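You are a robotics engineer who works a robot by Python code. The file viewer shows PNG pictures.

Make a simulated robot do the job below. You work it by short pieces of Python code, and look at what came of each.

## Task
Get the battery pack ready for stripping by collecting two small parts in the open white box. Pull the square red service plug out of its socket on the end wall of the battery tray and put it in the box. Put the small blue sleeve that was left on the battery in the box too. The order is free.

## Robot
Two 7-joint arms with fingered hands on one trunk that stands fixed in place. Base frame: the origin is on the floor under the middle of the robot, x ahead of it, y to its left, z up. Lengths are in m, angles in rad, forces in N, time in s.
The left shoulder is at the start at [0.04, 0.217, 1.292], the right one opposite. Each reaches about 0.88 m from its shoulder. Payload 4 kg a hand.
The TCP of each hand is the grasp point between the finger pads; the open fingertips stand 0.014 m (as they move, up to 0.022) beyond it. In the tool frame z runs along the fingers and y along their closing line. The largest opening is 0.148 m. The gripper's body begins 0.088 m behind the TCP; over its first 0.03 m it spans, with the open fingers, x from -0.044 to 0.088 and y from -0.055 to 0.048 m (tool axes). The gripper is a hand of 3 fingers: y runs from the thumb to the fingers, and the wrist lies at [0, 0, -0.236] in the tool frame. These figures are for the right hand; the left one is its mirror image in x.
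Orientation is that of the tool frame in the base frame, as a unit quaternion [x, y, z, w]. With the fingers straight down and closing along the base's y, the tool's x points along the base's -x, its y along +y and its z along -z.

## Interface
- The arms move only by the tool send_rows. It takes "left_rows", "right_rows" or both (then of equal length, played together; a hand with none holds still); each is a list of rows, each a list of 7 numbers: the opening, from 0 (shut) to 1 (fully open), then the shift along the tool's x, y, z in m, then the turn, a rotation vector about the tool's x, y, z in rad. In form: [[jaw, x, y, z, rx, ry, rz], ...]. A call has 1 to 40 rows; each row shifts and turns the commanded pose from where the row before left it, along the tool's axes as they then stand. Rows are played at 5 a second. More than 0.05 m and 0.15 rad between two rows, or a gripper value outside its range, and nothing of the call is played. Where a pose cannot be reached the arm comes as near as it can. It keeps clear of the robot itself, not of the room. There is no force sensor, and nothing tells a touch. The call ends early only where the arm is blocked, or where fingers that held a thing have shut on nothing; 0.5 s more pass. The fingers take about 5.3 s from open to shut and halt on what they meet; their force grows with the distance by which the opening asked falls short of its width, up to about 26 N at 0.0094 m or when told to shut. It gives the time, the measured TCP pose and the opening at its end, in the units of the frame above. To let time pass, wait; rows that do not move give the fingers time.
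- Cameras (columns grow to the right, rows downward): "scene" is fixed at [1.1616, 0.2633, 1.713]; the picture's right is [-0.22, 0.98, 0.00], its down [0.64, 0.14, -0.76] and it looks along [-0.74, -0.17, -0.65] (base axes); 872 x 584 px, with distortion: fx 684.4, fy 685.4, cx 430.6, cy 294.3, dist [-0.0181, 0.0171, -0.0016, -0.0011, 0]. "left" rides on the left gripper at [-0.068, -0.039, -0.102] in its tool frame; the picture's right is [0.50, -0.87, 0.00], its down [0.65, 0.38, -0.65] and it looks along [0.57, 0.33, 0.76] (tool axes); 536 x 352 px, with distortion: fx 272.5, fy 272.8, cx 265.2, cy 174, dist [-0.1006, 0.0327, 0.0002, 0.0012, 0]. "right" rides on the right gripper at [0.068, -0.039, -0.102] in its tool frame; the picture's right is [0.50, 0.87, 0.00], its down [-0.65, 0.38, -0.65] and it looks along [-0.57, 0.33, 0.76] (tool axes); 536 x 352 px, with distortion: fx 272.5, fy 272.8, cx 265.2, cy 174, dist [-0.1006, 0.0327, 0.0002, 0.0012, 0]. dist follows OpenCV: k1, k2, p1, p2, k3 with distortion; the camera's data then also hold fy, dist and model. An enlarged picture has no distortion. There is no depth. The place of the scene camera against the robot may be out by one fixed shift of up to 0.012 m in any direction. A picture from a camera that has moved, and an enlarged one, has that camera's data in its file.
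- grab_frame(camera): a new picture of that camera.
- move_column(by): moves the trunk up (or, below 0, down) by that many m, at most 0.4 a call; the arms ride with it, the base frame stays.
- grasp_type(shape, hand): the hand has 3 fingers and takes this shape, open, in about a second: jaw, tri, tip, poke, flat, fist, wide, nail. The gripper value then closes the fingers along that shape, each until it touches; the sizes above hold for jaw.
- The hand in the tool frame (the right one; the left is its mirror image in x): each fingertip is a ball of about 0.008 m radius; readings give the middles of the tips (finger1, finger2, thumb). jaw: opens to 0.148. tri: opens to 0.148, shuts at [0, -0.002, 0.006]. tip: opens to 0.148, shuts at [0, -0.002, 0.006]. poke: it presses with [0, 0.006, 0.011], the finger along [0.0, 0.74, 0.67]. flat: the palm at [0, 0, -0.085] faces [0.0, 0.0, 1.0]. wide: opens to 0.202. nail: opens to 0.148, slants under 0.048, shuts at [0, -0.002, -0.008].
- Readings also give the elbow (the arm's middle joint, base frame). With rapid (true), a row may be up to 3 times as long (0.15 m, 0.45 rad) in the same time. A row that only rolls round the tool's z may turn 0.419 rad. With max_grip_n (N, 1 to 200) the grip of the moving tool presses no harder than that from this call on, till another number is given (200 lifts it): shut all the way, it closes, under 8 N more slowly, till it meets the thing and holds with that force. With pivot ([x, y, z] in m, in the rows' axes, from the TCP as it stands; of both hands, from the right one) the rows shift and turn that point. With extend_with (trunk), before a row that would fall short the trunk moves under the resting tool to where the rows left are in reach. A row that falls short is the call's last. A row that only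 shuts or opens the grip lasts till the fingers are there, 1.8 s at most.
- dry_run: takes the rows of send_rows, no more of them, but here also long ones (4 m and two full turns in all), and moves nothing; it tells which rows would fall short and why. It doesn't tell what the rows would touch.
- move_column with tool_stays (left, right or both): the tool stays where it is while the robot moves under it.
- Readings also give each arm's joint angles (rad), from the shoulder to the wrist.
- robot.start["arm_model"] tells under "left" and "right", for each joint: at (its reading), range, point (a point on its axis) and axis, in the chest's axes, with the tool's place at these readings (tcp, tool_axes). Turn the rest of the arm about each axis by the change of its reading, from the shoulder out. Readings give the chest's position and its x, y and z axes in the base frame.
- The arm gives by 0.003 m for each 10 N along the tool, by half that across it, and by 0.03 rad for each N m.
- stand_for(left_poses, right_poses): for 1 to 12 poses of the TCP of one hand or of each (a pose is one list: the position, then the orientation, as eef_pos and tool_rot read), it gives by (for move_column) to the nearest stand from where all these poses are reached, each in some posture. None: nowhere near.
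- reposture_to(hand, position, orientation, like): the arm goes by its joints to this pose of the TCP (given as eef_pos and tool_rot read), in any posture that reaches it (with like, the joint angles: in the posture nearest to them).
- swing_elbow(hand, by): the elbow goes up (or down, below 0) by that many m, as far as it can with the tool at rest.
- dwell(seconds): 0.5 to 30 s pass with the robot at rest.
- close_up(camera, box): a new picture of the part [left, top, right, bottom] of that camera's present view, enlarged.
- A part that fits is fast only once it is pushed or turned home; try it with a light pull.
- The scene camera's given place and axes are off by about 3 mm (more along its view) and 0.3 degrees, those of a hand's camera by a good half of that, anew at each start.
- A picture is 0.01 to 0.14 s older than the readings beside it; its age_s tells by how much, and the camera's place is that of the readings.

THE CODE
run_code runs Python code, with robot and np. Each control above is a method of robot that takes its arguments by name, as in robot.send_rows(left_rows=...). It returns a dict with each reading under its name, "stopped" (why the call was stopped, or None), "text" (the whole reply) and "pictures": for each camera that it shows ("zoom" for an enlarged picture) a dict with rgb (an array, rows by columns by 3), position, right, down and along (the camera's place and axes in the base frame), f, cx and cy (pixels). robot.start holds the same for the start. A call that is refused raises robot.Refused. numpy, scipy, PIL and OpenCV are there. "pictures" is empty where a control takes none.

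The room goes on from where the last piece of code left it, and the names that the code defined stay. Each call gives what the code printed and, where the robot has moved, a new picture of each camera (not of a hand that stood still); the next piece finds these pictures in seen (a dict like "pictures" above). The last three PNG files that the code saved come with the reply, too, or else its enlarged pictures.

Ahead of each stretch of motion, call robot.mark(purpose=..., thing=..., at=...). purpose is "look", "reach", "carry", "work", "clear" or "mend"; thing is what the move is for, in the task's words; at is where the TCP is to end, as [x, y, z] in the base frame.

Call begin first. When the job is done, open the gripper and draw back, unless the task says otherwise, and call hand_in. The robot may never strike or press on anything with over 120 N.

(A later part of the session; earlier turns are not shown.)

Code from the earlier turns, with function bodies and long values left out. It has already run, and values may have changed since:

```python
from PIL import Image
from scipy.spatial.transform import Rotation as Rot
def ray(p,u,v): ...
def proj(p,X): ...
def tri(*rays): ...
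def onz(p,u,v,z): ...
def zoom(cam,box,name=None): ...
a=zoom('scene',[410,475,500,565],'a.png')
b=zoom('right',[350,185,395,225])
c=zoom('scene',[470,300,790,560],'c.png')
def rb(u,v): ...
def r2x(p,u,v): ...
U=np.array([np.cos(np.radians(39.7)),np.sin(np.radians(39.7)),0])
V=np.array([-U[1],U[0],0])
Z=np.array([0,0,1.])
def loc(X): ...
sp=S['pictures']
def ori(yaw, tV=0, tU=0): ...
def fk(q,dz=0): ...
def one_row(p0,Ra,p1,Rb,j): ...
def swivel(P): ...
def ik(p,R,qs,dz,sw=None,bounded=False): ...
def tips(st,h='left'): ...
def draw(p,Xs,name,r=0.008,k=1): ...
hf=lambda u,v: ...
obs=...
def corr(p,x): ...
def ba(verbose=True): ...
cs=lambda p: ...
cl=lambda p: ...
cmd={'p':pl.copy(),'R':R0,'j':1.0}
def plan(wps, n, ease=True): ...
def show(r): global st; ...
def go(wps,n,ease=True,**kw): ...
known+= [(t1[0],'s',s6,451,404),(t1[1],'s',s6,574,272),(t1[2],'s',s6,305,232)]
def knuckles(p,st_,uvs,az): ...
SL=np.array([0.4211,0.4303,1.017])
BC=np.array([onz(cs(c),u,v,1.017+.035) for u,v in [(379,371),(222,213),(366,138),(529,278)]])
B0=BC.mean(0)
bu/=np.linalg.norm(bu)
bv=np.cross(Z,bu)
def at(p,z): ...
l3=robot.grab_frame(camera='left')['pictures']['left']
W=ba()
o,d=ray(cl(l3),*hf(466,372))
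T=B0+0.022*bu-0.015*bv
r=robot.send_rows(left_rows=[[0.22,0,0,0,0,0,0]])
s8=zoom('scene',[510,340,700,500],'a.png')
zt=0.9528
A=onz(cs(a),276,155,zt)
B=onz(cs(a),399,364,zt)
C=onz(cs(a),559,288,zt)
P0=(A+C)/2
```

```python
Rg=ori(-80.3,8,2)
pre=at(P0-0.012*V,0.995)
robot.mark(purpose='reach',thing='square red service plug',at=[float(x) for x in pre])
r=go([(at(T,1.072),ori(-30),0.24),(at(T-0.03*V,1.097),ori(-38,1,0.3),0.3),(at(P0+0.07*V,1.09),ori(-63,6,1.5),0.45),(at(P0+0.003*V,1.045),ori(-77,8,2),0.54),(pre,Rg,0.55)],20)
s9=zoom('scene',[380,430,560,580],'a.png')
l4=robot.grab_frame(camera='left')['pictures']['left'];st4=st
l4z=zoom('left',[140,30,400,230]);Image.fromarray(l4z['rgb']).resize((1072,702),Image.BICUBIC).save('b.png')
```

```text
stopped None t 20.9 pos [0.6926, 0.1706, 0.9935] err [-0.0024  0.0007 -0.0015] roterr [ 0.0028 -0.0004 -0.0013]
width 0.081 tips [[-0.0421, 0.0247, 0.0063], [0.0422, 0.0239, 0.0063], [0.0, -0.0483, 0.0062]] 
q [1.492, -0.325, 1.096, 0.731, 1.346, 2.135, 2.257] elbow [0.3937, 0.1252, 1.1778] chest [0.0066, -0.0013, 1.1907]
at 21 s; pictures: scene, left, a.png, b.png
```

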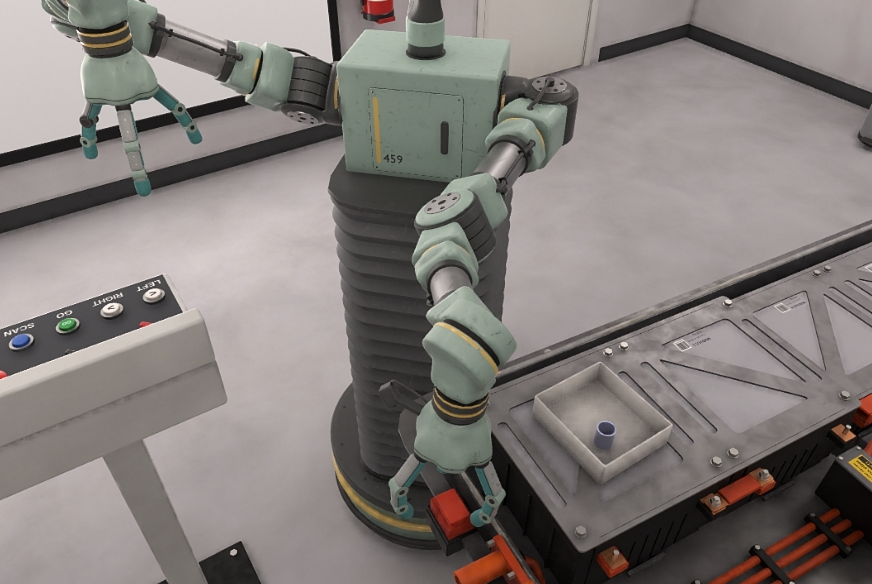

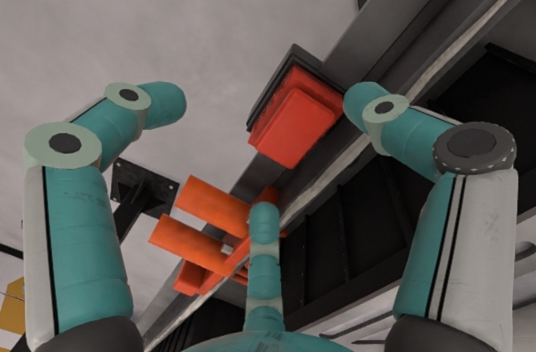

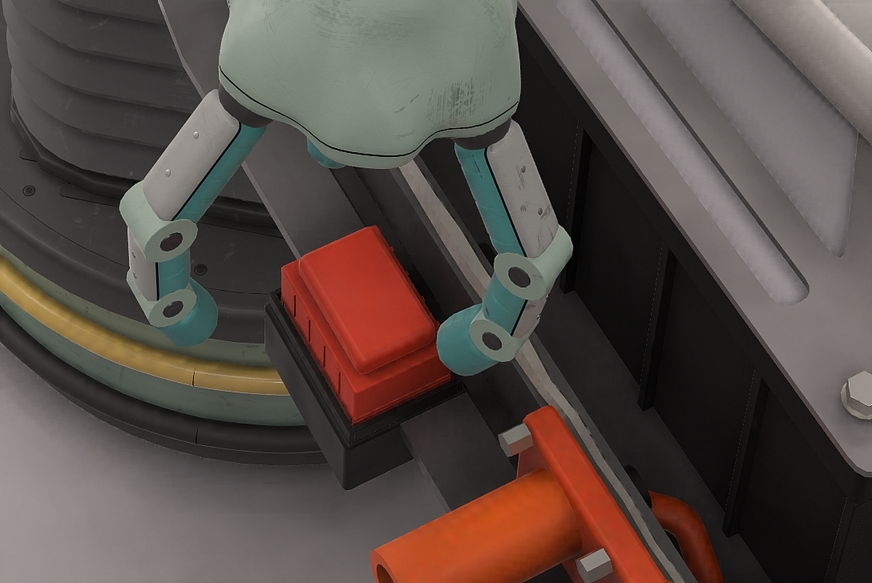

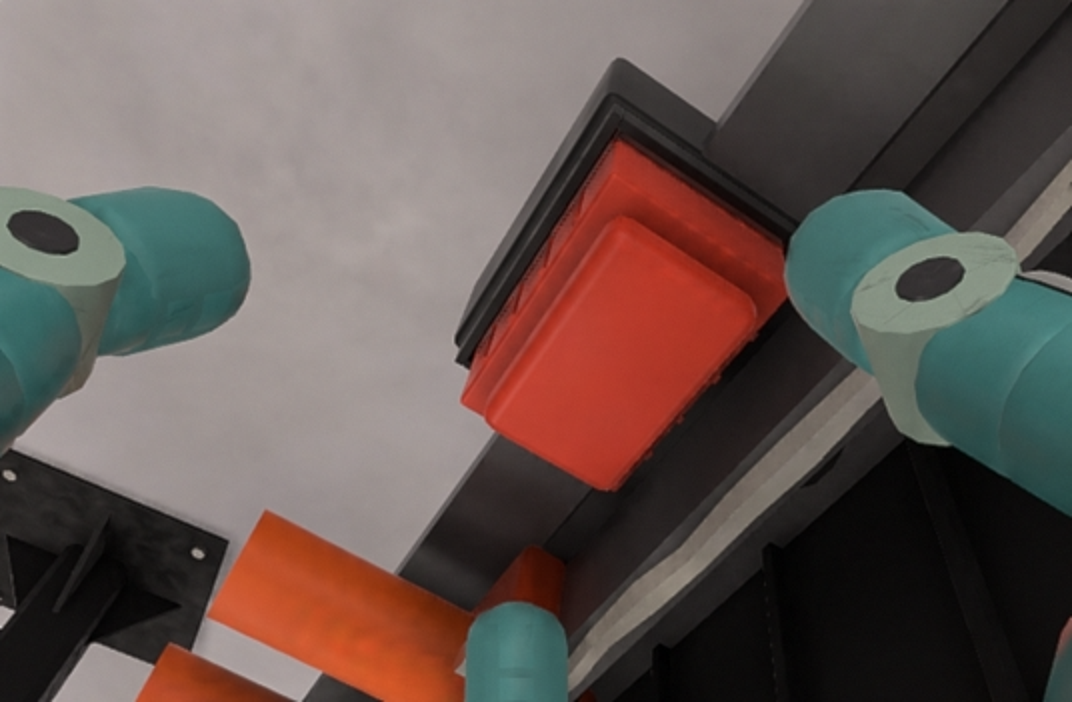

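```python
obs['A'].append(('l',l4z,*hf(615,174)));obs['B'].append(('l',l4z,*hf(461,403)))
obs['Ab']=[('s',a,276,205),('l',l4z,*hf(620,139)),('r',b,*hf(385,208))]
obs['rimA']=[('s',a,256,198),('l',l4z,*hf(620,109))]
obs['rimB']=[('s',a,392,434),('l',l4z,*hf(455,361))]
t4=tips(st4);print([proj(cs(s9),X) for X in t4])
known+=[(t4[0],'s',s9,190,319),(t4[1],'s',s9,465,347)]
W=ba()
zt=(W['A'][2]+W['B'][2])/2
C=onz(cs(a),559,288,zt);P0=(W['A']+C)/2;print('P0',P0)
for k in ('A','B','Ab','rimA','rimB','rim','corner'):print(k,loc(W[k]))
print('C',loc(C))
print('tips',[loc(X) for X in t4])
# wall's outer top edge: line along U seen in both cameras
def lineU(r1,r2):
    (o1,d1),(o2,d2)=r1,r2
    t=np.linalg.solve(np.array([[d1@V,-d2@V],[d1[2],-d2[2]]]),[(o2-o1)@V,(o2-o1)[2]]);return loc(o1+t[0]*d1)
print('wall top outer',lineU(ray(cs(a),560,185),ray(cl(l4z),*hf(720,482))))
print('bead',lineU(ray(cs(a),590,165),ray(cl(l4z),*hf(745,495))))
print('ledge',lineU(ray(cs(a),400,62),ray(cl(l4z),*hf(920,100))))
print('flange edge',lineU(ray(cs(a),262,70),ray(cl(l4z),*hf(770,62))))
print('orange corner',loc(tri(ray(cs(a),682,407),ray(cl(l4z),*hf(527,602)))[0]))
print('pipe near end',loc(onz(cl(l4z),*hf(266,511),0.958)),loc(onz(cl(l4z),*hf(470,612),0.958)))
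print('orange foot',loc(onz(cl(l4z),*hf(531,548),0.93)))
l4y=zoom('left',[230,30,400,230]);Image.fromarray((255*(l4y['rgb']/255.)**0.6).astype('uint8')).resize((1072,702),Image.BICUBIC).save('b.png')
Image.fromarray((255*(a['rgb']/255.)**0.6).astype('uint8')).save('a.png')
```

```text
[array([198.4464, 308.932 ]), array([469.0981, 334.0425]), array([339.3848, 139.006 ])]
cost 25.26233685617916 {'s': array([-0.0047, -0.0054, -0.0006,  0.0066,  0.0017,  0.0038]), 'l': array([-0.0014,  0.001 ,  0.0007, -0.0018,  0.0034, -0.0009]), 'r': array([ 0.0006, -0.0001, -0.0008,  0.0004, -0.0002,  0.0004])}
A [0.6768 0.1501 0.9523] [0.0002, 0.0009, 0.0002]
B [0.7164 0.1827 0.9526] [0.0001, 0.0011, 0.0001]
bolt [0.4169 0.3776 1.0252] [0.0001, 0.0008]
corner [0.5566 0.1792 1.0186] [0.0004, 0.003]
cornerfar [0.748  0.3363 1.0183] [0.0, 0.0002]
boltL [0.2875 0.5344 1.0253] [0.0003, 0.0007, 0.0009]
barcode [0.1891 0.6526 0.9511] [0.0, 0.0002]
rim [0.577  0.1367 0.9605] [0.0, 0.0]
button [ 0.5408 -0.5468  0.9574] [0.0, 0.0]
sleeve [0.4227 0.4304 1.0445] [0.0001, 0.0002]
lab1 [0.3759 0.4637 1.0157] [0.0003, 0.0006]
lab2 [0.4031 0.4619 1.016 ] [0.0001, 0.0002]
box0 [0.6562 0.3525 1.0549] [0.0002, 0.0004]
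box1 [0.5649 0.2636 1.0529] [0.0001, 0.0002]
box3 [0.5778 0.4308 1.0551] [0.0, 0.0]
box0b [0.6572 0.3527 1.0204] [0.0007, 0.0015]
Ab [0.6769 0.15   0.9346] [0.0002, 0.0003, 0.0004]
rimA [0.6756 0.1456 0.9335] [0.0001, 0.0002]
rimB [0.7211 0.1824 0.9351] [0.0, 0.0001]
[0.0012, 0.0011, 0.0018, 0.0028, 0.0016, 0.001, 0.0007, 0.0019, 0.0019, 0.0024, 0.0028]
P0 [0.6854 0.1799 0.9524]
A [-0.0256 -0.0174  0.9523]
B [ 0.0256 -0.0176  0.9526]
Ab [-0.0256 -0.0175  0.9346]
rimA [-0.0295 -0.0201  0.9335]
rimB [ 0.0291 -0.0208  0.9351]
rim [-0.111   0.036   0.9605]
corner [-0.0995  0.0817  1.0186]
C [0.0256 0.0174 0.9524]
tips [array([ 0.0001, -0.0609,  0.994 ]), array([0.0416, 0.0119, 0.9854]), array([-0.0419,  0.0112,  0.9825])]
wall top outer [0.0222 0.0183 0.9825]
bead [0.0126 0.0313 0.9666]
ledge [-0.0582  0.0288  0.9095]
flange edge [-0.0684  0.0009  0.9122]
orange corner [0.0605 0.0209 0.9567]
pipe near end [ 0.0694 -0.0398  0.958 ] [0.0688 0.0087 0.958 ]
orange foot [0.0676 0.0197 0.93  ]
at 21 s; pictures: b.png, a.png
```

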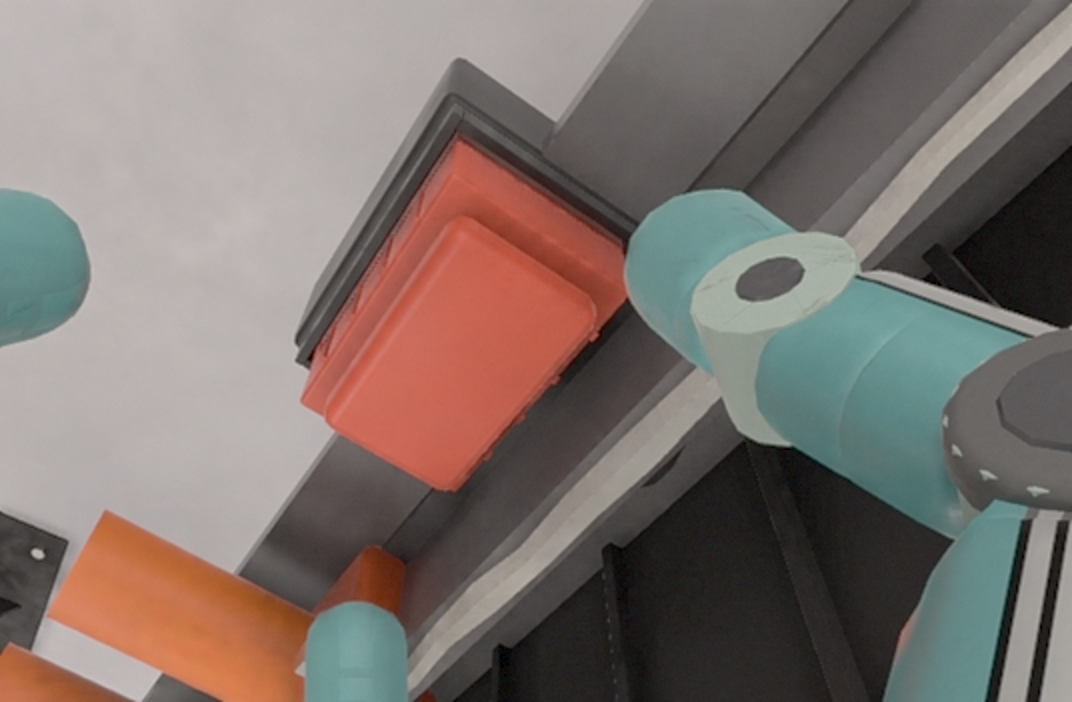

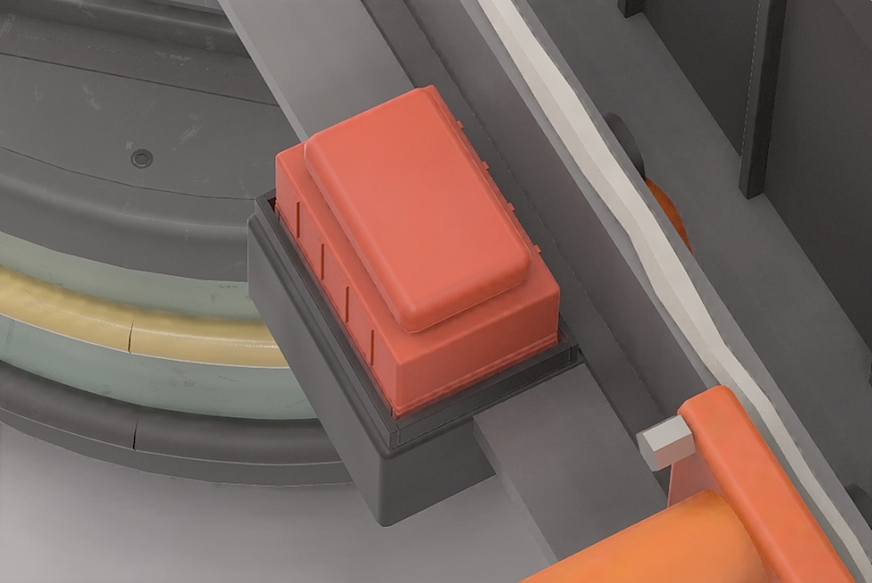

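```python
G=at(P0-0.0148*V,0.9543);bias=np.array([0.002,-0.0004,0.0012])
robot.mark(purpose='reach',thing='square red service plug',at=[float(x) for x in G])
r=go([(at(G,0.978)+bias,Rg,0.5),(G+bias,Rg,0.5)],8)
print([loc(X) for X in tips(st)])
s9=zoom('scene',[380,440,560,584],'a.png')
l5z=zoom('left',[140,60,400,260]);Image.fromarray(l5z['rgb']).resize((1072,702),Image.BICUBIC).save('b.png')
```

```text
stopped None t 22.9 pos [0.6954, 0.1683, 0.9556] err [-0.0015  0.0002  0.0001] roterr [ 0.0054  0.0027 -0.0013]
width 0.0747 tips [[-0.0388, 0.0229, 0.0063], [0.0391, 0.023, 0.0062], [0.0, -0.0452, 0.0059]] 
q [1.433, -0.323, 1.101, 0.721, 1.415, 2.039, 2.316] elbow [0.3914, 0.1253, 1.1571] chest [0.0067, -0.0013, 1.1907]
[array([ 0.0009, -0.0608,  0.9554]), array([0.04  , 0.0062, 0.9479]), array([-0.0386,  0.0062,  0.9453])]
at 23 s; pictures: scene, left, a.png, b.png
```

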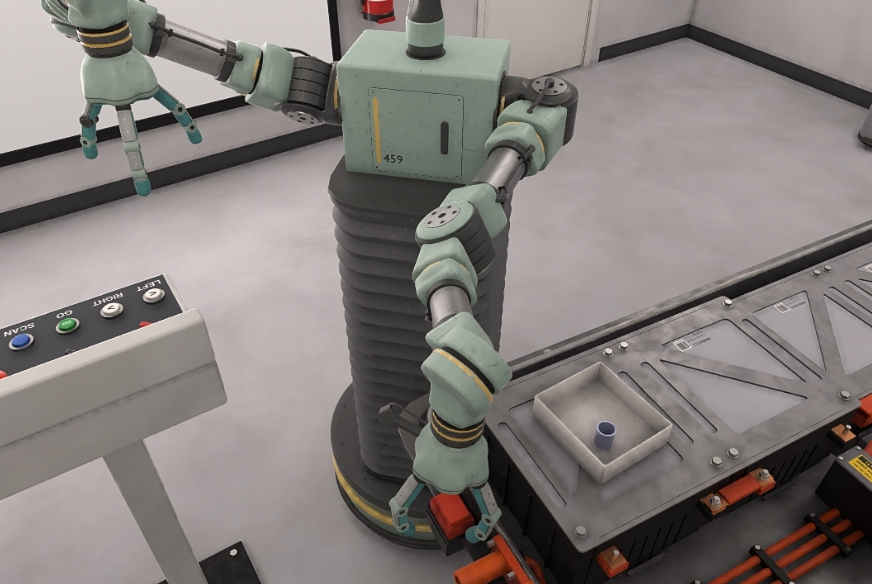

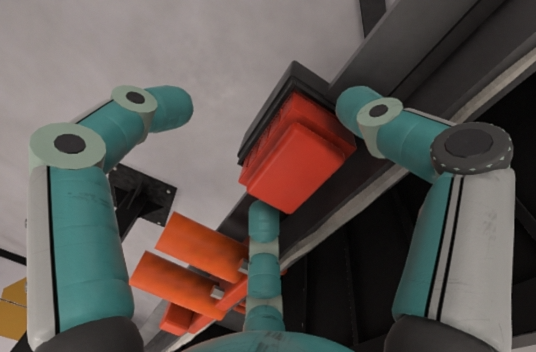

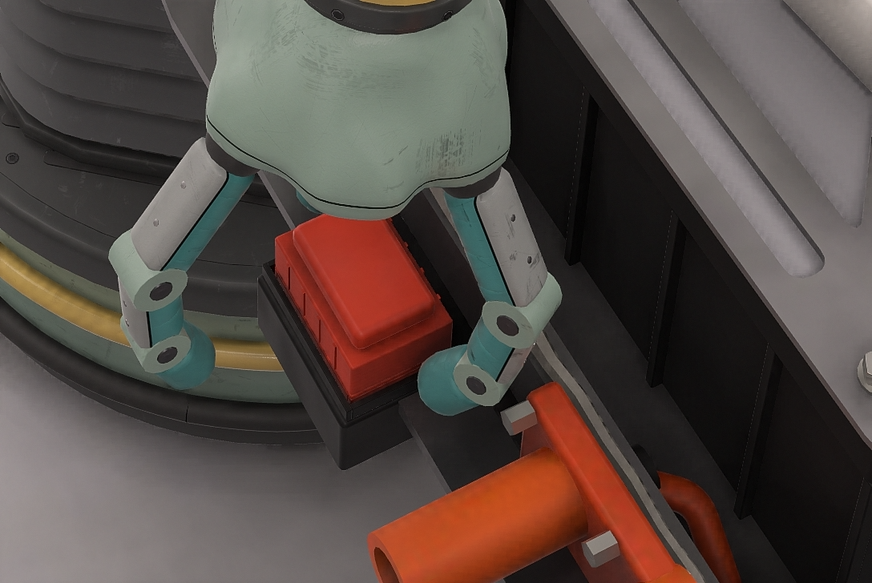

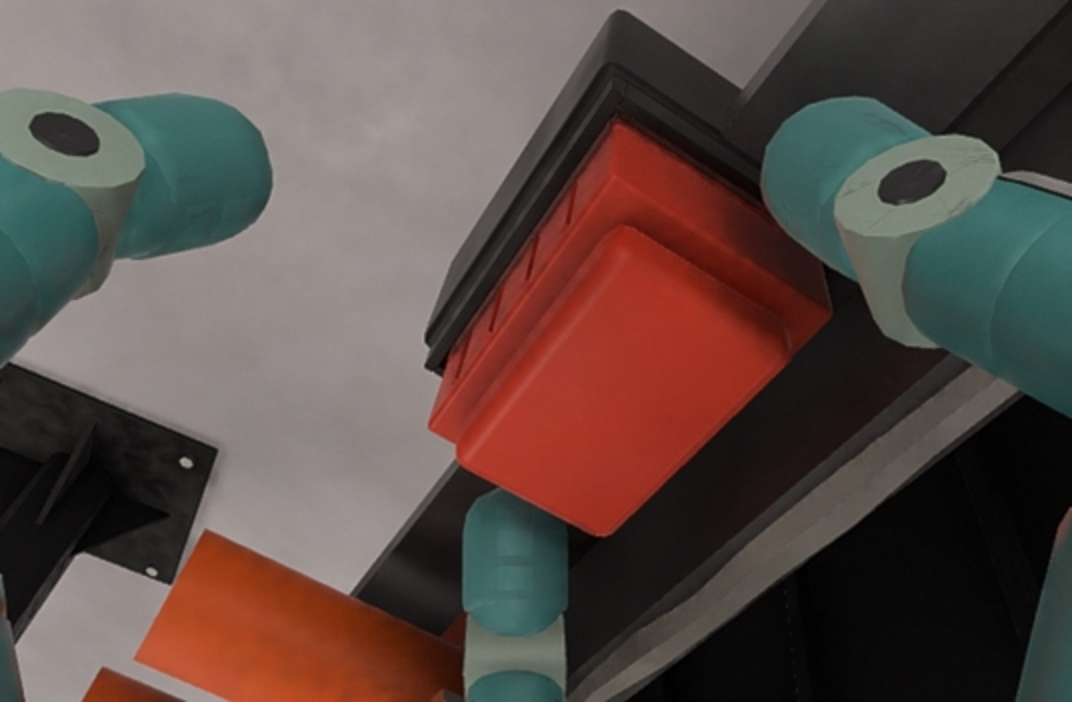

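```python
print([loc(onz(cl(l5z),*hf(u,v),zt)) for u,v in [(612,173),(429,428),(831,313)]])
p1=cmd['p']+[0,0,-0.002]+0.001*V-0.0005*U
rows=[one_row(cmd['p'],Rg,p1,Rg,0.47),[0,0,0,0,0,0,0]]
r=robot.send_rows(left_rows=[[float(x) for x in w] for w in rows],max_grip_n=26);cmd.update(p=p1,j=0.0);show(r)
print([loc(X) for X in tips(st)])
s9=zoom('scene',[380,440,560,584],'a.png')
l6z=zoom('left',[140,60,400,260]);Image.fromarray(l6z['rgb']).resize((1072,702),Image.BICUBIC).save('b.png')
```

```text
[array([-0.0271, -0.0194,  0.9524]), array([ 0.0233, -0.0192,  0.9524]), array([-0.0269,  0.0151,  0.9524])]
stopped None t 26.2 pos [0.6957, 0.1677, 0.9515] err [-0.0001 -0.0008 -0.002 ] roterr [0.0052 0.0026 0.0003]
width 0.0434 tips [[-0.0059, 0.0035, 0.0052], [0.0294, 0.0182, 0.0046], [0.0001, -0.0353, 0.0047]] 
q [1.428, -0.326, 1.101, 0.726, 1.417, 2.037, 2.314] elbow [0.3928, 0.1253, 1.1543] chest [0.0062, -0.003, 1.1903]
[array([ 0.0004, -0.0234,  0.9473]), array([ 0.0307, -0.0002,  0.9459]), array([-0.0302,  0.0009,  0.9434])]
at 26 s; pictures: scene, left, a.png, b.png
```

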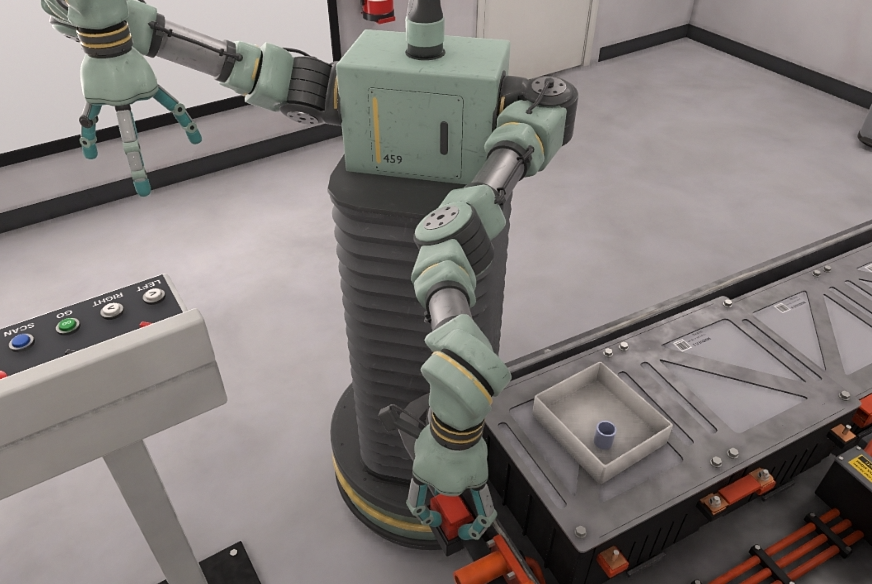

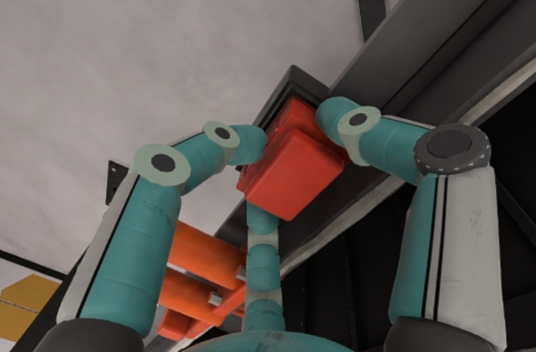

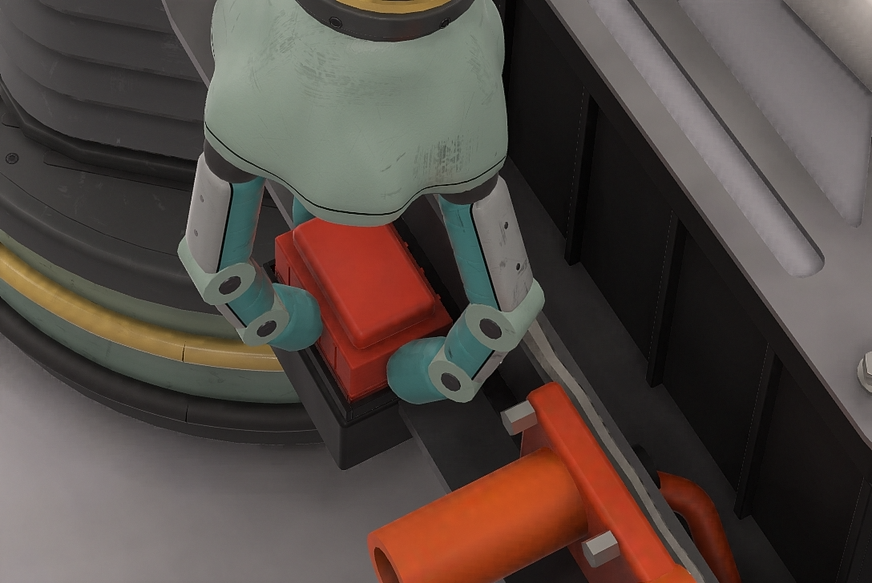

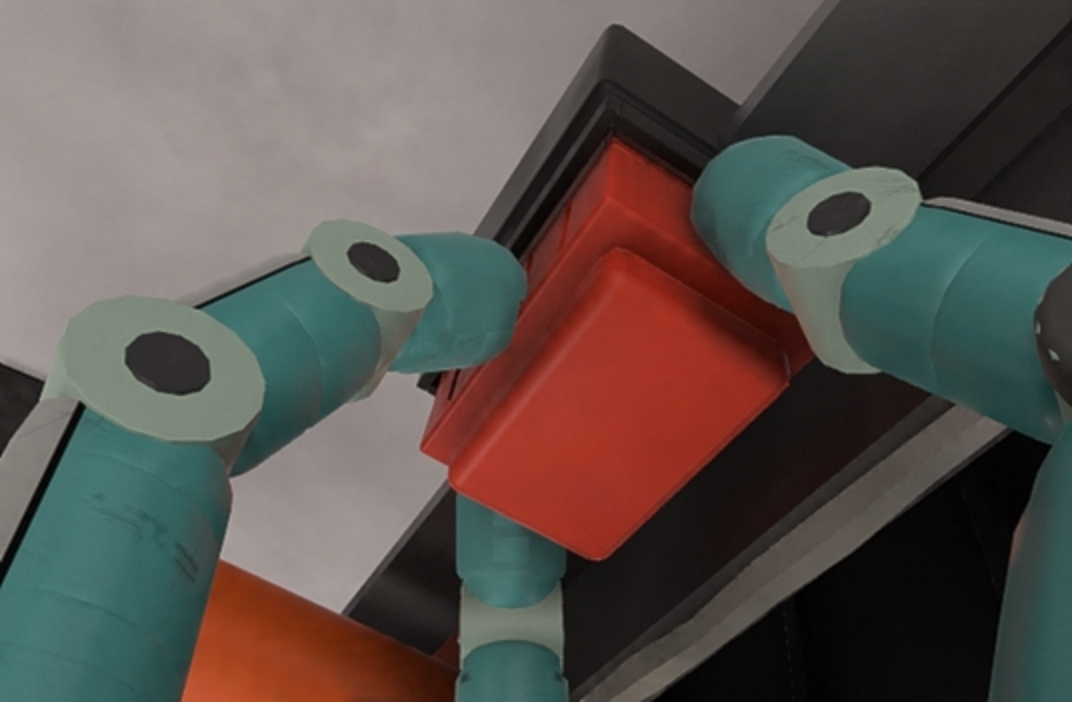

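```python
stG=st;pG=cmd['p'].copy()
robot.mark(purpose='work',thing='square red service plug',at=[float(x) for x in pG+[0,0,0.018]])
r=go([(pG+[0,0,0.018],Rg,0)],8,ease=False)
print([loc(X) for X in tips(st)])
s9=zoom('scene',[380,440,560,584],'a.png')
l7z=zoom('left',[140,60,400,260]);Image.fromarray(l7z['rgb']).resize((1072,702),Image.BICUBIC).save('b.png')
```

```text
stopped None t 28.4 pos [0.6957, 0.1676, 0.9707] err [-0.0001 -0.0009 -0.0008] roterr [ 0.0041  0.0011 -0.0013]
width 0.0432 tips [[-0.0049, 0.0029, 0.0048], [0.0294, 0.0182, 0.0046], [0.0004, -0.0359, 0.0045]] 
q [1.457, -0.326, 1.098, 0.728, 1.388, 2.079, 2.292] elbow [0.3946, 0.1253, 1.1646] chest [0.0069, -0.0014, 1.1903]
[array([ 0.0003, -0.0223,  0.9667]), array([ 0.0307, -0.0003,  0.965 ]), array([-0.0306,  0.0014,  0.9626])]
at 28 s; pictures: scene, left, a.png, b.png
```

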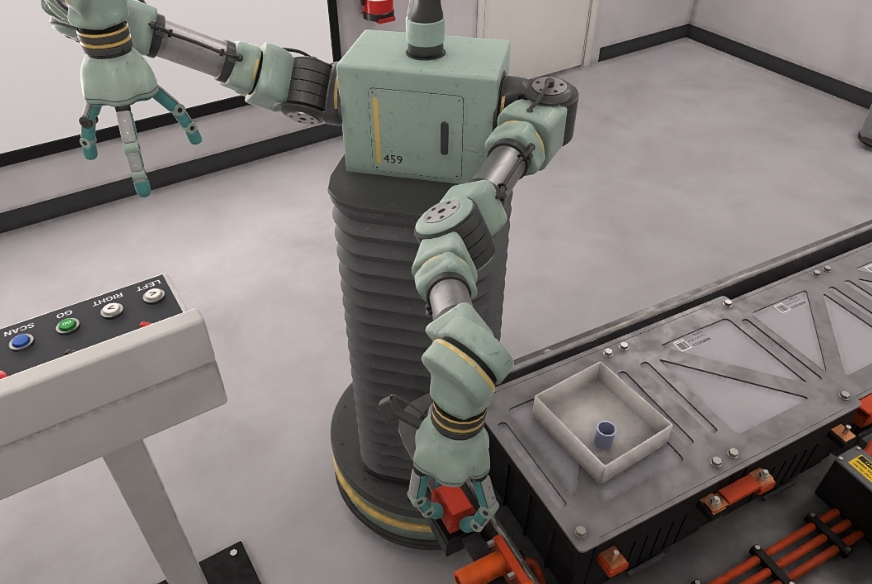

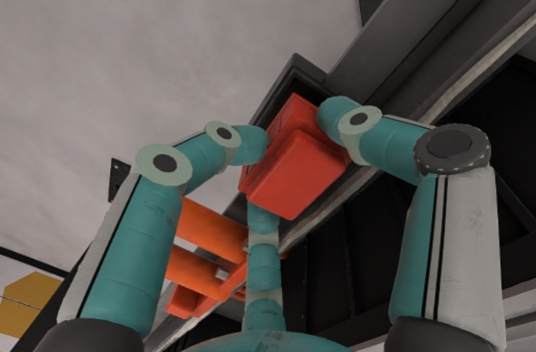

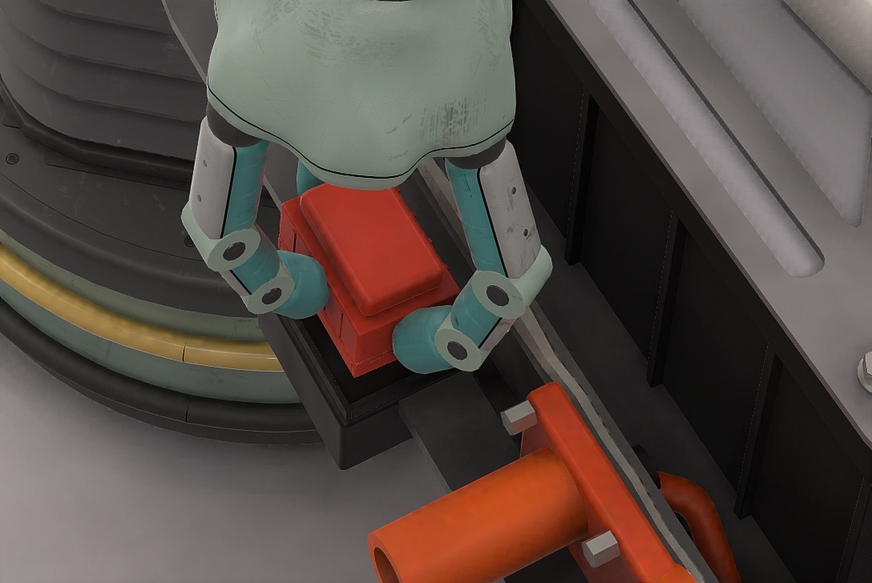

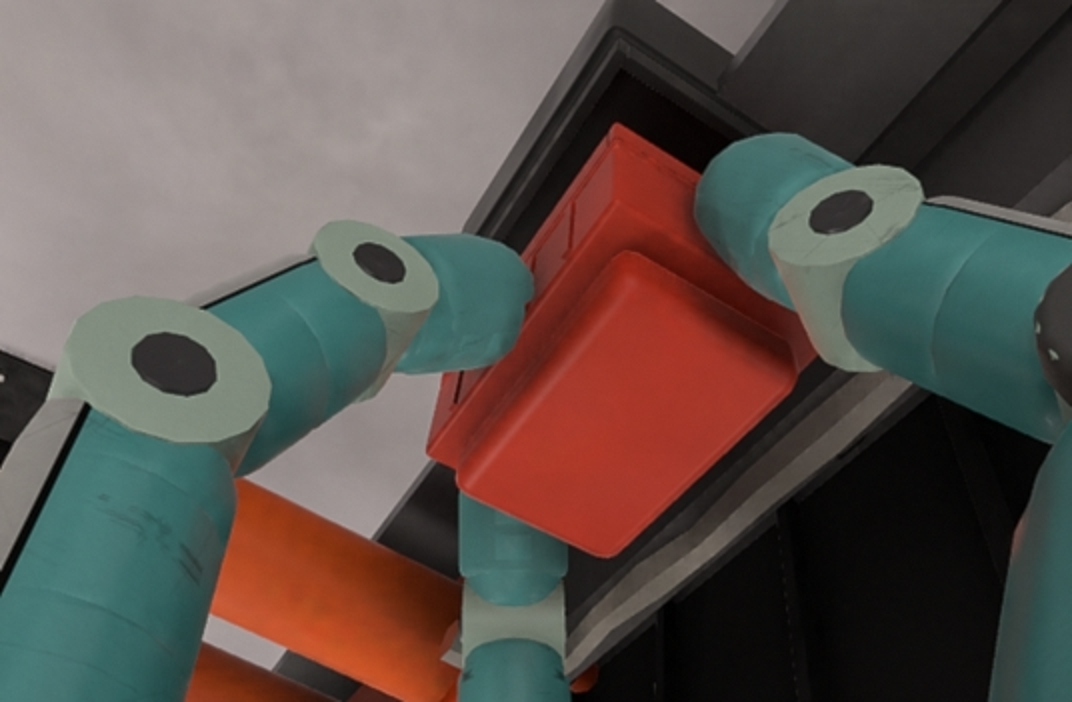

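```python
top=at(pG+0.03*V-0.012*U,1.095)
robot.mark(purpose='carry',thing='square red service plug',at=[float(x) for x in top])
r=go([(at(pG,1.01),Rg,0),(top,Rg,0)],11)
print([loc(X) for X in tips(st)]);st8=st
f=robot.grab_frame(camera='right')['pictures']['right'];X=np.array(st['left_eef_pos'])+0.016*V-[0,0,0.012]
u,v=proj(f,X);print(u,v)
r8=zoom('right',[int(u-35),int(v-25),int(u+35),int(v+25)]);Image.fromarray(r8['rgb']).resize((1072,702),Image.BICUBIC).save('c.png')
u,v=proj(cs(sp['scene']),X)
s10=zoom('scene',[int(u-75),int(v-55),int(u+75),int(v+55)],'a.png')
l8z=zoom('left',[140,60,400,260]);Image.fromarray(l8z['rgb']).resize((1072,702),Image.BICUBIC).save('b.png')
```

```text
stopped None t 31.1 pos [0.6647, 0.1836, 1.0943] err [-0.0028 -0.0004 -0.0007] roterr [ 0.0041  0.0011 -0.0013]
width 0.0432 tips [[-0.0049, 0.0029, 0.0048], [0.0294, 0.0182, 0.0046], [0.0004, -0.0359, 0.0045]] 
q [1.644, -0.365, 1.129, 0.876, 1.025, 2.442, 1.946] elbow [0.3882, 0.1125, 1.2311] chest [0.0066, -0.0015, 1.1903]
[array([-0.0133,  0.0098,  1.0903]), array([0.0171, 0.0318, 1.0886]), array([-0.0442,  0.0335,  1.0862])]
418.61433122258575 282.2521559011051
at 31 s; pictures: scene, left, c.png, a.png, b.png
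```

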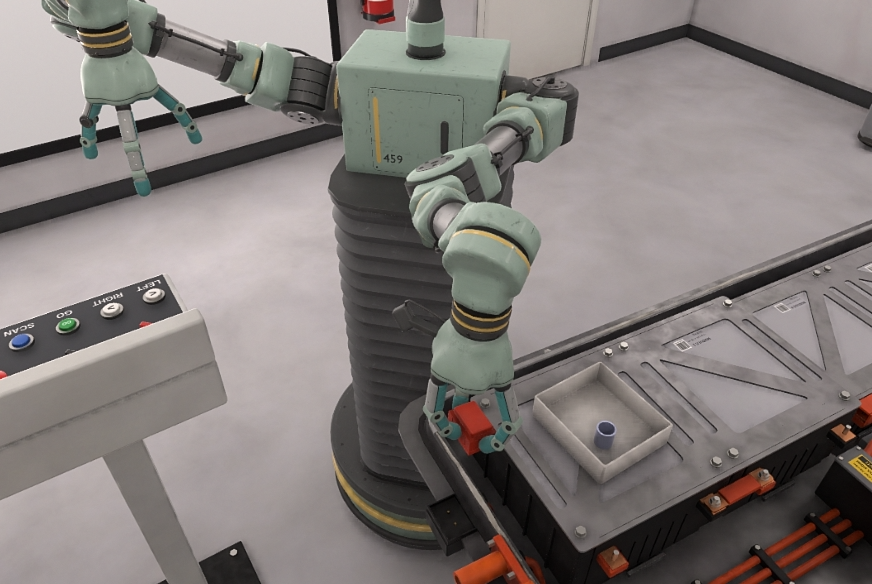

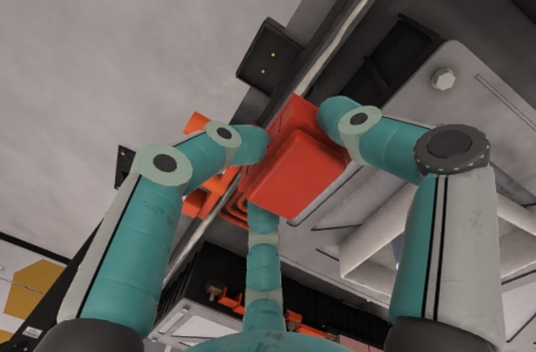

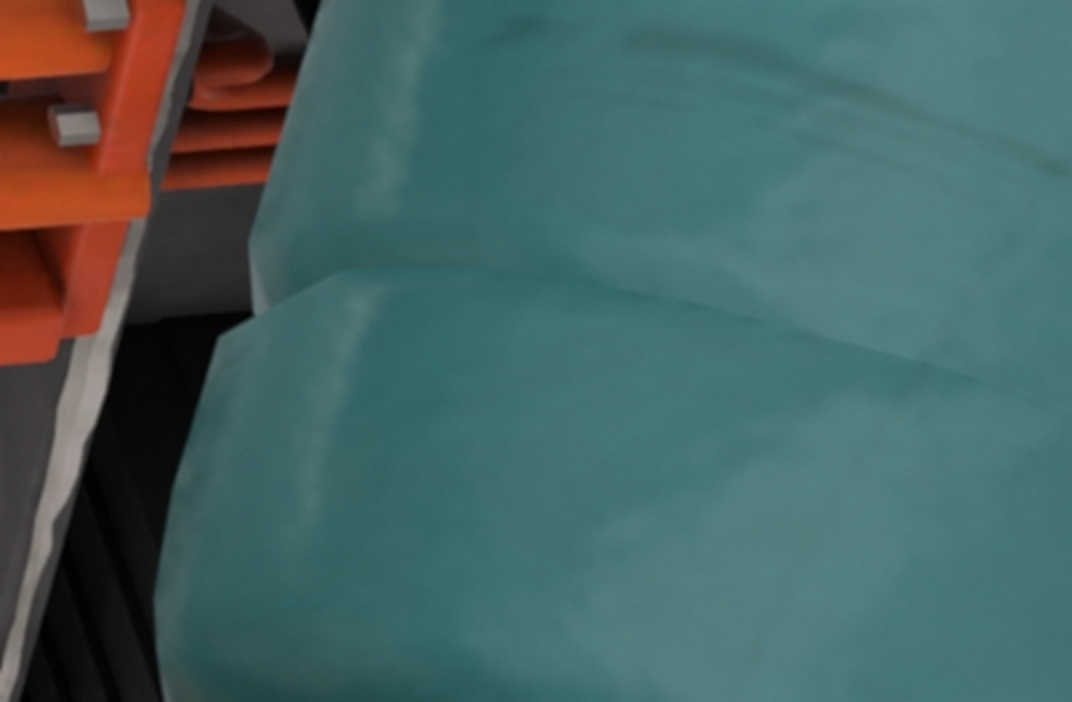

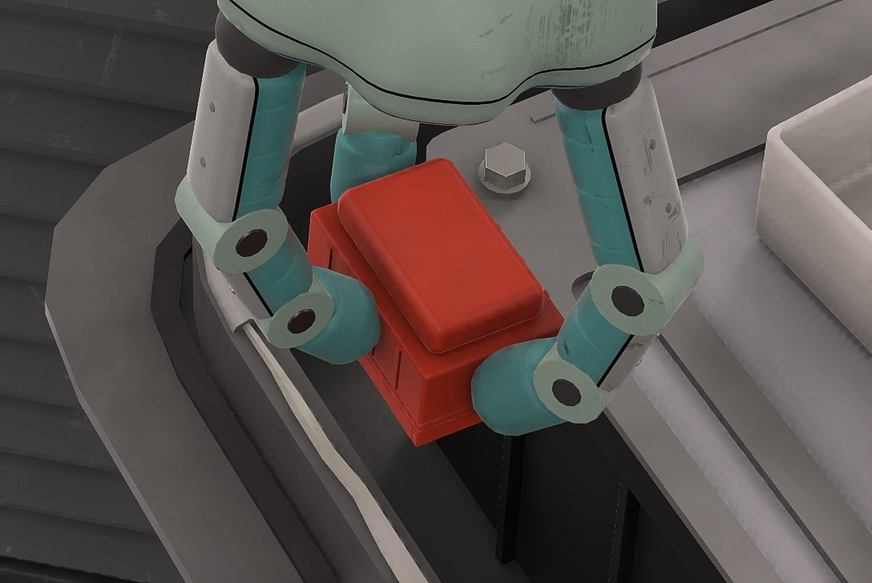

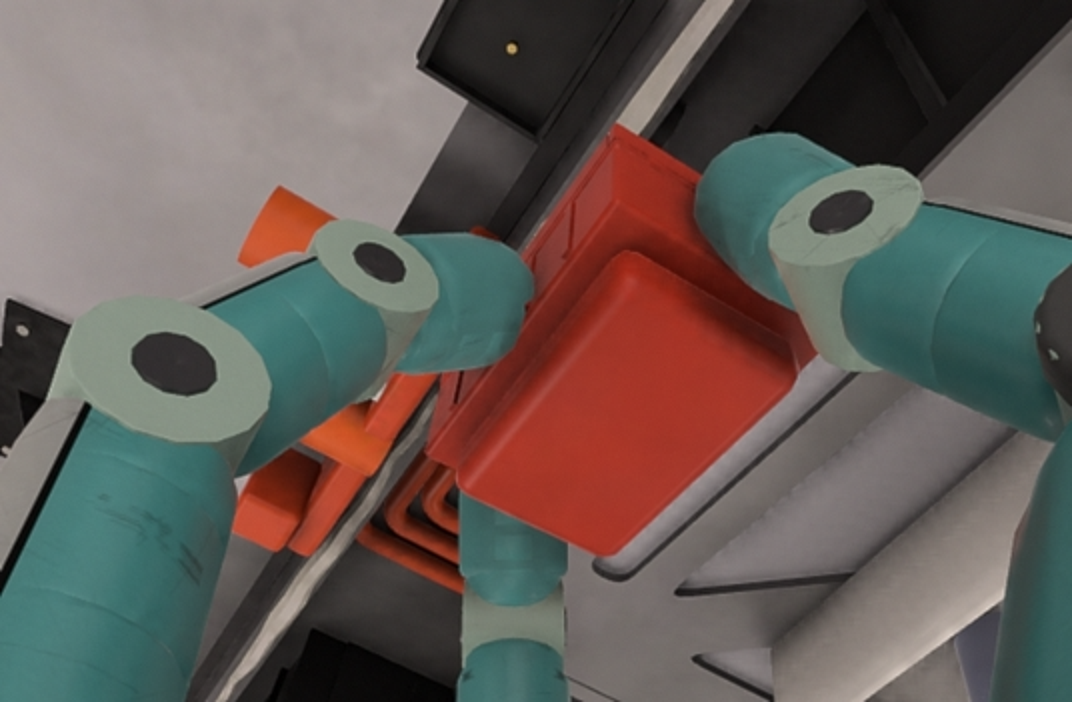

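```python
Rm=Rot.from_quat(st8['left_tool_rot']);pm=np.array(st8['left_eef_pos'])
PA=tri(ray(cs(s10),311,211),ray(cl(l8z),*hf(615,201)));PB=tri(ray(cs(s10),427,379),ray(cl(l8z),*hf(427,453)));print(PA,PB)
PA,PB=PA[0],PB[0]
def onvert(r_,X):
    o,d=r_;t=((X-o)[:2]@d[:2])/(d[:2]@d[:2]);return o+t*d
print('A bottom',onvert(ray(cl(l8z),*hf(616,124)),PA),'B bottom',onvert(ray(cs(s10),417,446),PB))
print('loc',loc(PA),loc(PB),loc(pm))
print('knuckles held');knuckles(l8z,st8,[(173,363),(379,262),(317,238),(437,288)],np.radians(150));knuckles(l8z,st8,[(841,212),(770,245),(921,185)],-np.pi/2)
print('knuckles at .55');knuckles(l4z,st4,[(43,232),(125,258)],np.radians(150));knuckles(l4z,st4,[(930,278),(852,308),(1016,253)],-np.pi/2)
s11=zoom('scene',[520,350,690,490],'a.png')
def bl(X): d=np.array(X)-B0;return np.array([d@bu,d@bv,X[2]])
for k in ('box0','box1','box3'):print(bl(W[k]))
```

```text
(array([0.6483, 0.1653, 1.0957]), [0.0005, 0.0005]) (array([0.6878, 0.198 , 1.0955]), [0.0006, 0.0006])
A bottom [0.6497 0.1647 1.0714] B bottom [0.6879 0.1973 1.0726]
loc [-0.0379  0.0125  1.0957] [0.0134 0.0124 1.0955] [-0.0136  0.0161  1.0943]
knuckles held
  r,z 0.0426 -0.0415
  r,z 0.0273 -0.0138
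  r,z 0.0345 -0.0147
  r,z 0.0201 -0.0136
  r,z 0.0413 -0.0151
  r,z 0.0334 -0.0152
  r,z 0.0491 -0.0166
knuckles at .55
  r,z 0.0615 -0.0171
  r,z 0.0542 -0.0151
  r,z 0.0519 -0.0172
  r,z 0.0441 -0.0162
  r,z 0.0594 -0.0194
[ 0.0636 -0.0576  1.0549]
[-0.0638 -0.0549  1.0529]
[0.0645 0.0532 1.0551]
at 31 s; pictures: a.png
```

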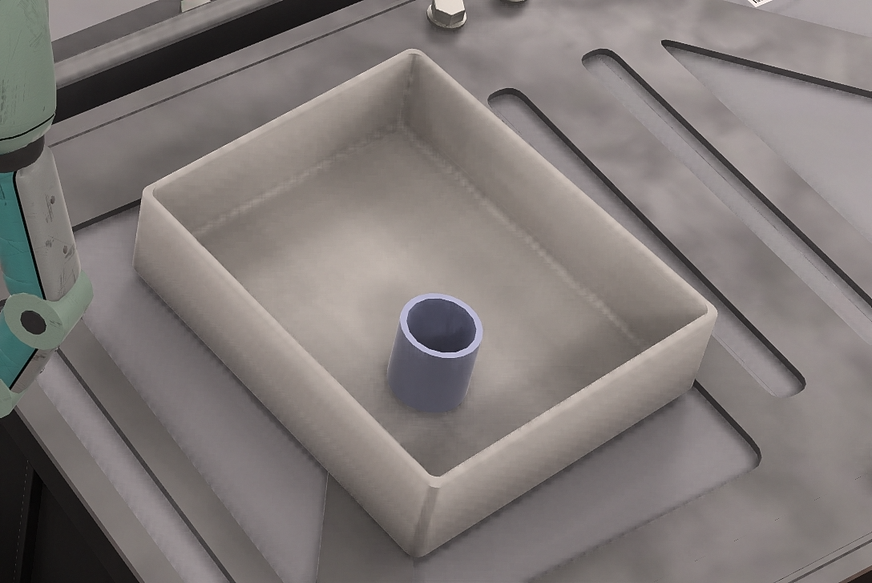

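```python
zr=1.0545;zf=1.0222
IN=np.array([bl(onz(cs(s11),u,v,zr)) for u,v in [(152,190),(413,53),(711,308),(436,479)]]);print(IN)
print('floor corner',[bl(onz(cs(s11),404,124,z)) for z in (1.02,1.0225,1.025)])
sv=bl(onz(cs(s11),441,325,1.0475));print('sleeve',sv)
def finger_pts(az,r,thumb):
    e=np.array([np.cos(az),np.sin(az),0]);n=np.cross(Z,e)
    rk=np.interp(r,[0.0057,0.036,0.0483],[0.017,0.0418,0.0525]) if thumb else np.interp(r,[0.0057,0.0418,0.0488],[0.0273,0.0553,0.0612])
    rm=np.interp(r,[0.0057,0.0418],[0.0426,0.0615])
    out=[]
    for (r0,z0,R0_),(r1,z1,R1_) in [((r,0.0055,0.0082),(rk,-0.015,0.0078)),((rk,-0.015,0.0078),(rm,-0.044,0.009))]:
        for t in np.linspace(0,1,7):
            for th in np.linspace(0,2*np.pi,14,endpoint=False):
                for w in (-1,0,1):
                    Rr=R0_+(R1_-R0_)*t;hw=0.0102
                    if z0>0 and t<0.8 and w: Rr*=0.55
                    out.append(e*(r0+(r1-r0)*t+Rr*np.cos(th))+Z*(z0+(z1-z0)*t+Rr*np.sin(th))+n*w*hw)
    return np.array(out)
azs=np.radians([150,30,-90])
HP=np.vstack([finger_pts(azs[0],r_,0) for r_ in (0.0057,0.015,0.025,0.033,0.0415)]+[finger_pts(azs[i],r_,i==2) for i in (1,2) for r_ in (0.035,0.0415)])
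eu=(PB-PA)/np.linalg.norm(PB-PA);ev=np.cross(Z,eu)
PP=Rm.inv().apply(np.array([PA+eu*a_*0.0512+ev*b_*0.035-Z*h_ for a_ in np.linspace(0,1,9) for b_ in (0,.5,1) for h_ in (0,0.0232)])-pm)
umin,umax=IN[:2,0].mean(),IN[2:,0].mean();vmin,vmax=IN[[0,3],1].mean(),IN[1:3,1].mean()
def pose_of(x):
    u,v,yaw,tv=x
    R=Rot.from_euler('z',yaw,degrees=True)*Rot.from_rotvec(-U*np.radians(tv))*Rm
    z=zf-R.apply(PP)[:,2].min();return at(B0+u*bu+v*bv,z),R
def clear(x,det=False):
    p,R=pose_of(x);X=p+R.apply(np.vstack([HP,PP]))-at(B0,0);u,v,z=X@bu,X@bv,X[:,2]
    res=[]
    for d in (u-umin,umax-u,v-vmin,vmax-v):
        res.append(np.where(z>zr,np.hypot(np.maximum(d,0),z-zr),np.maximum(d,z-zr)).min())
    d=np.hypot(u-sv[0],v-sv[1])-0.012;res.append(np.where(z>sv[2],np.hypot(np.maximum(d,0),z-sv[2]),d).min())
    return np.array(res) if det else min(res)
from scipy.optimize import differential_evolution
for yr in [(-30,40),(-120,-50)]:
  for tv in (0,5,10):
    s=differential_evolution(lambda x:-clear([*x,tv]),[(-.03,.03),(-.03,.03),yr],seed=1,maxiter=40,tol=1e-3)
    print(tv,s.x,clear([*s.x,tv],True),pose_of([*s.x,tv])[0])
```

```text
[[-0.0621 -0.0548  1.0545]
 [-0.061   0.053   1.0545]
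 [ 0.0632  0.0536  1.0545]
 [ 0.0628 -0.0567  1.0545]]
floor corner [array([-0.0602,  0.0556,  1.02  ]), array([-0.0587,  0.0537,  1.0225]), array([-0.0572,  0.0518,  1.025 ])]
sleeve [ 0.0209 -0.0125  1.0475]
0 [-0.0046  0.0083  3.0341] [0.0039 0.0081 0.008  0.0039 0.0039] [0.5614 0.3501 1.0442]
5 [-0.0038  0.0088  3.7893] [0.0047 0.0076 0.0123 0.003  0.003 ] [0.5615 0.351  1.0469]
10 [-0.0027  0.009   4.151 ] [0.0058 0.0066 0.0153 0.0017 0.0017] [0.5622 0.3519 1.0493]
0 [  -0.0128    0.0155 -118.057 ] [0.0006 0.0155 0.0071 0.0006 0.0006] [0.5505 0.3493 1.0442]
5 [  -0.0142    0.0162 -117.7605] [0.0021 0.0152 0.0071 0.0021 0.0021] [0.549  0.3488 1.0469]
10 [  -0.0151    0.0167 -117.6794] [0.0033 0.0138 0.0066 0.0033 0.0033] [0.5481 0.3485 1.0493]
at 31 s; pictures: none, as the robot has not moved
```

```python
xb=[-0.0042,0.008,3.0,0];pb,Rb=pose_of(xb);Rc=Rot.from_euler('z',3,degrees=True)*Rg
robot.mark(purpose='carry',thing='square red service plug',at=[float(x) for x in pb])
bias=np.array([0.0012,0.0003,0.001])
r=go([(at((cmd['p']+pb)/2,1.112),Rc,0),(at(0.12*cmd['p']+0.88*pb,1.103),Rc,0),(at(pb,1.083)+bias,Rc,0)],14)
print(bl(np.array(st['left_eef_pos'])),st['left_fingertips']);st9=st
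l9=robot.grab_frame(camera='left')['pictures']['left']
rimp=[at(B0+((1-t)*IN[i]+t*IN[(i+1)%4])[0]*bu+((1-t)*IN[i]+t*IN[(i+1)%4])[1]*bv,zr) for i in range(4) for t in np.linspace(0,1,10,endpoint=False)]
slp=[at(B0+(sv[0]+0.012*np.cos(t))*bu+(sv[1]+0.012*np.sin(t))*bv,sv[2]) for t in np.linspace(0,6.28,13)]
draw(cl(l9),rimp+slp,'b.png',r=0.0005,k=2)
s12=zoom('scene',[510,330,700,490],'a.png')
```

```text
stopped None t 35.0 pos [0.5615, 0.3512, 1.0839] err [-0.0016  0.0007 -0.0001] roterr [ 0.0025  0.002  -0.0024]
width 0.0432 tips [[-0.0049, 0.0029, 0.0048], [0.0294, 0.0182, 0.0046], [0.0004, -0.0359, 0.0045]] 
q [1.712, -0.3, 1.372, 1.431, 0.75, 2.339, 1.379] elbow [0.3912, 0.1354, 1.2449] chest [0.0063, -0.0016, 1.1895]
[-0.0037  0.009   1.0839] [[-0.0049, 0.0029, 0.0048], [0.0294, 0.0182, 0.0046], [0.0004, -0.0359, 0.0045]]
at 35 s; pictures: scene, left, b.png, a.png
```

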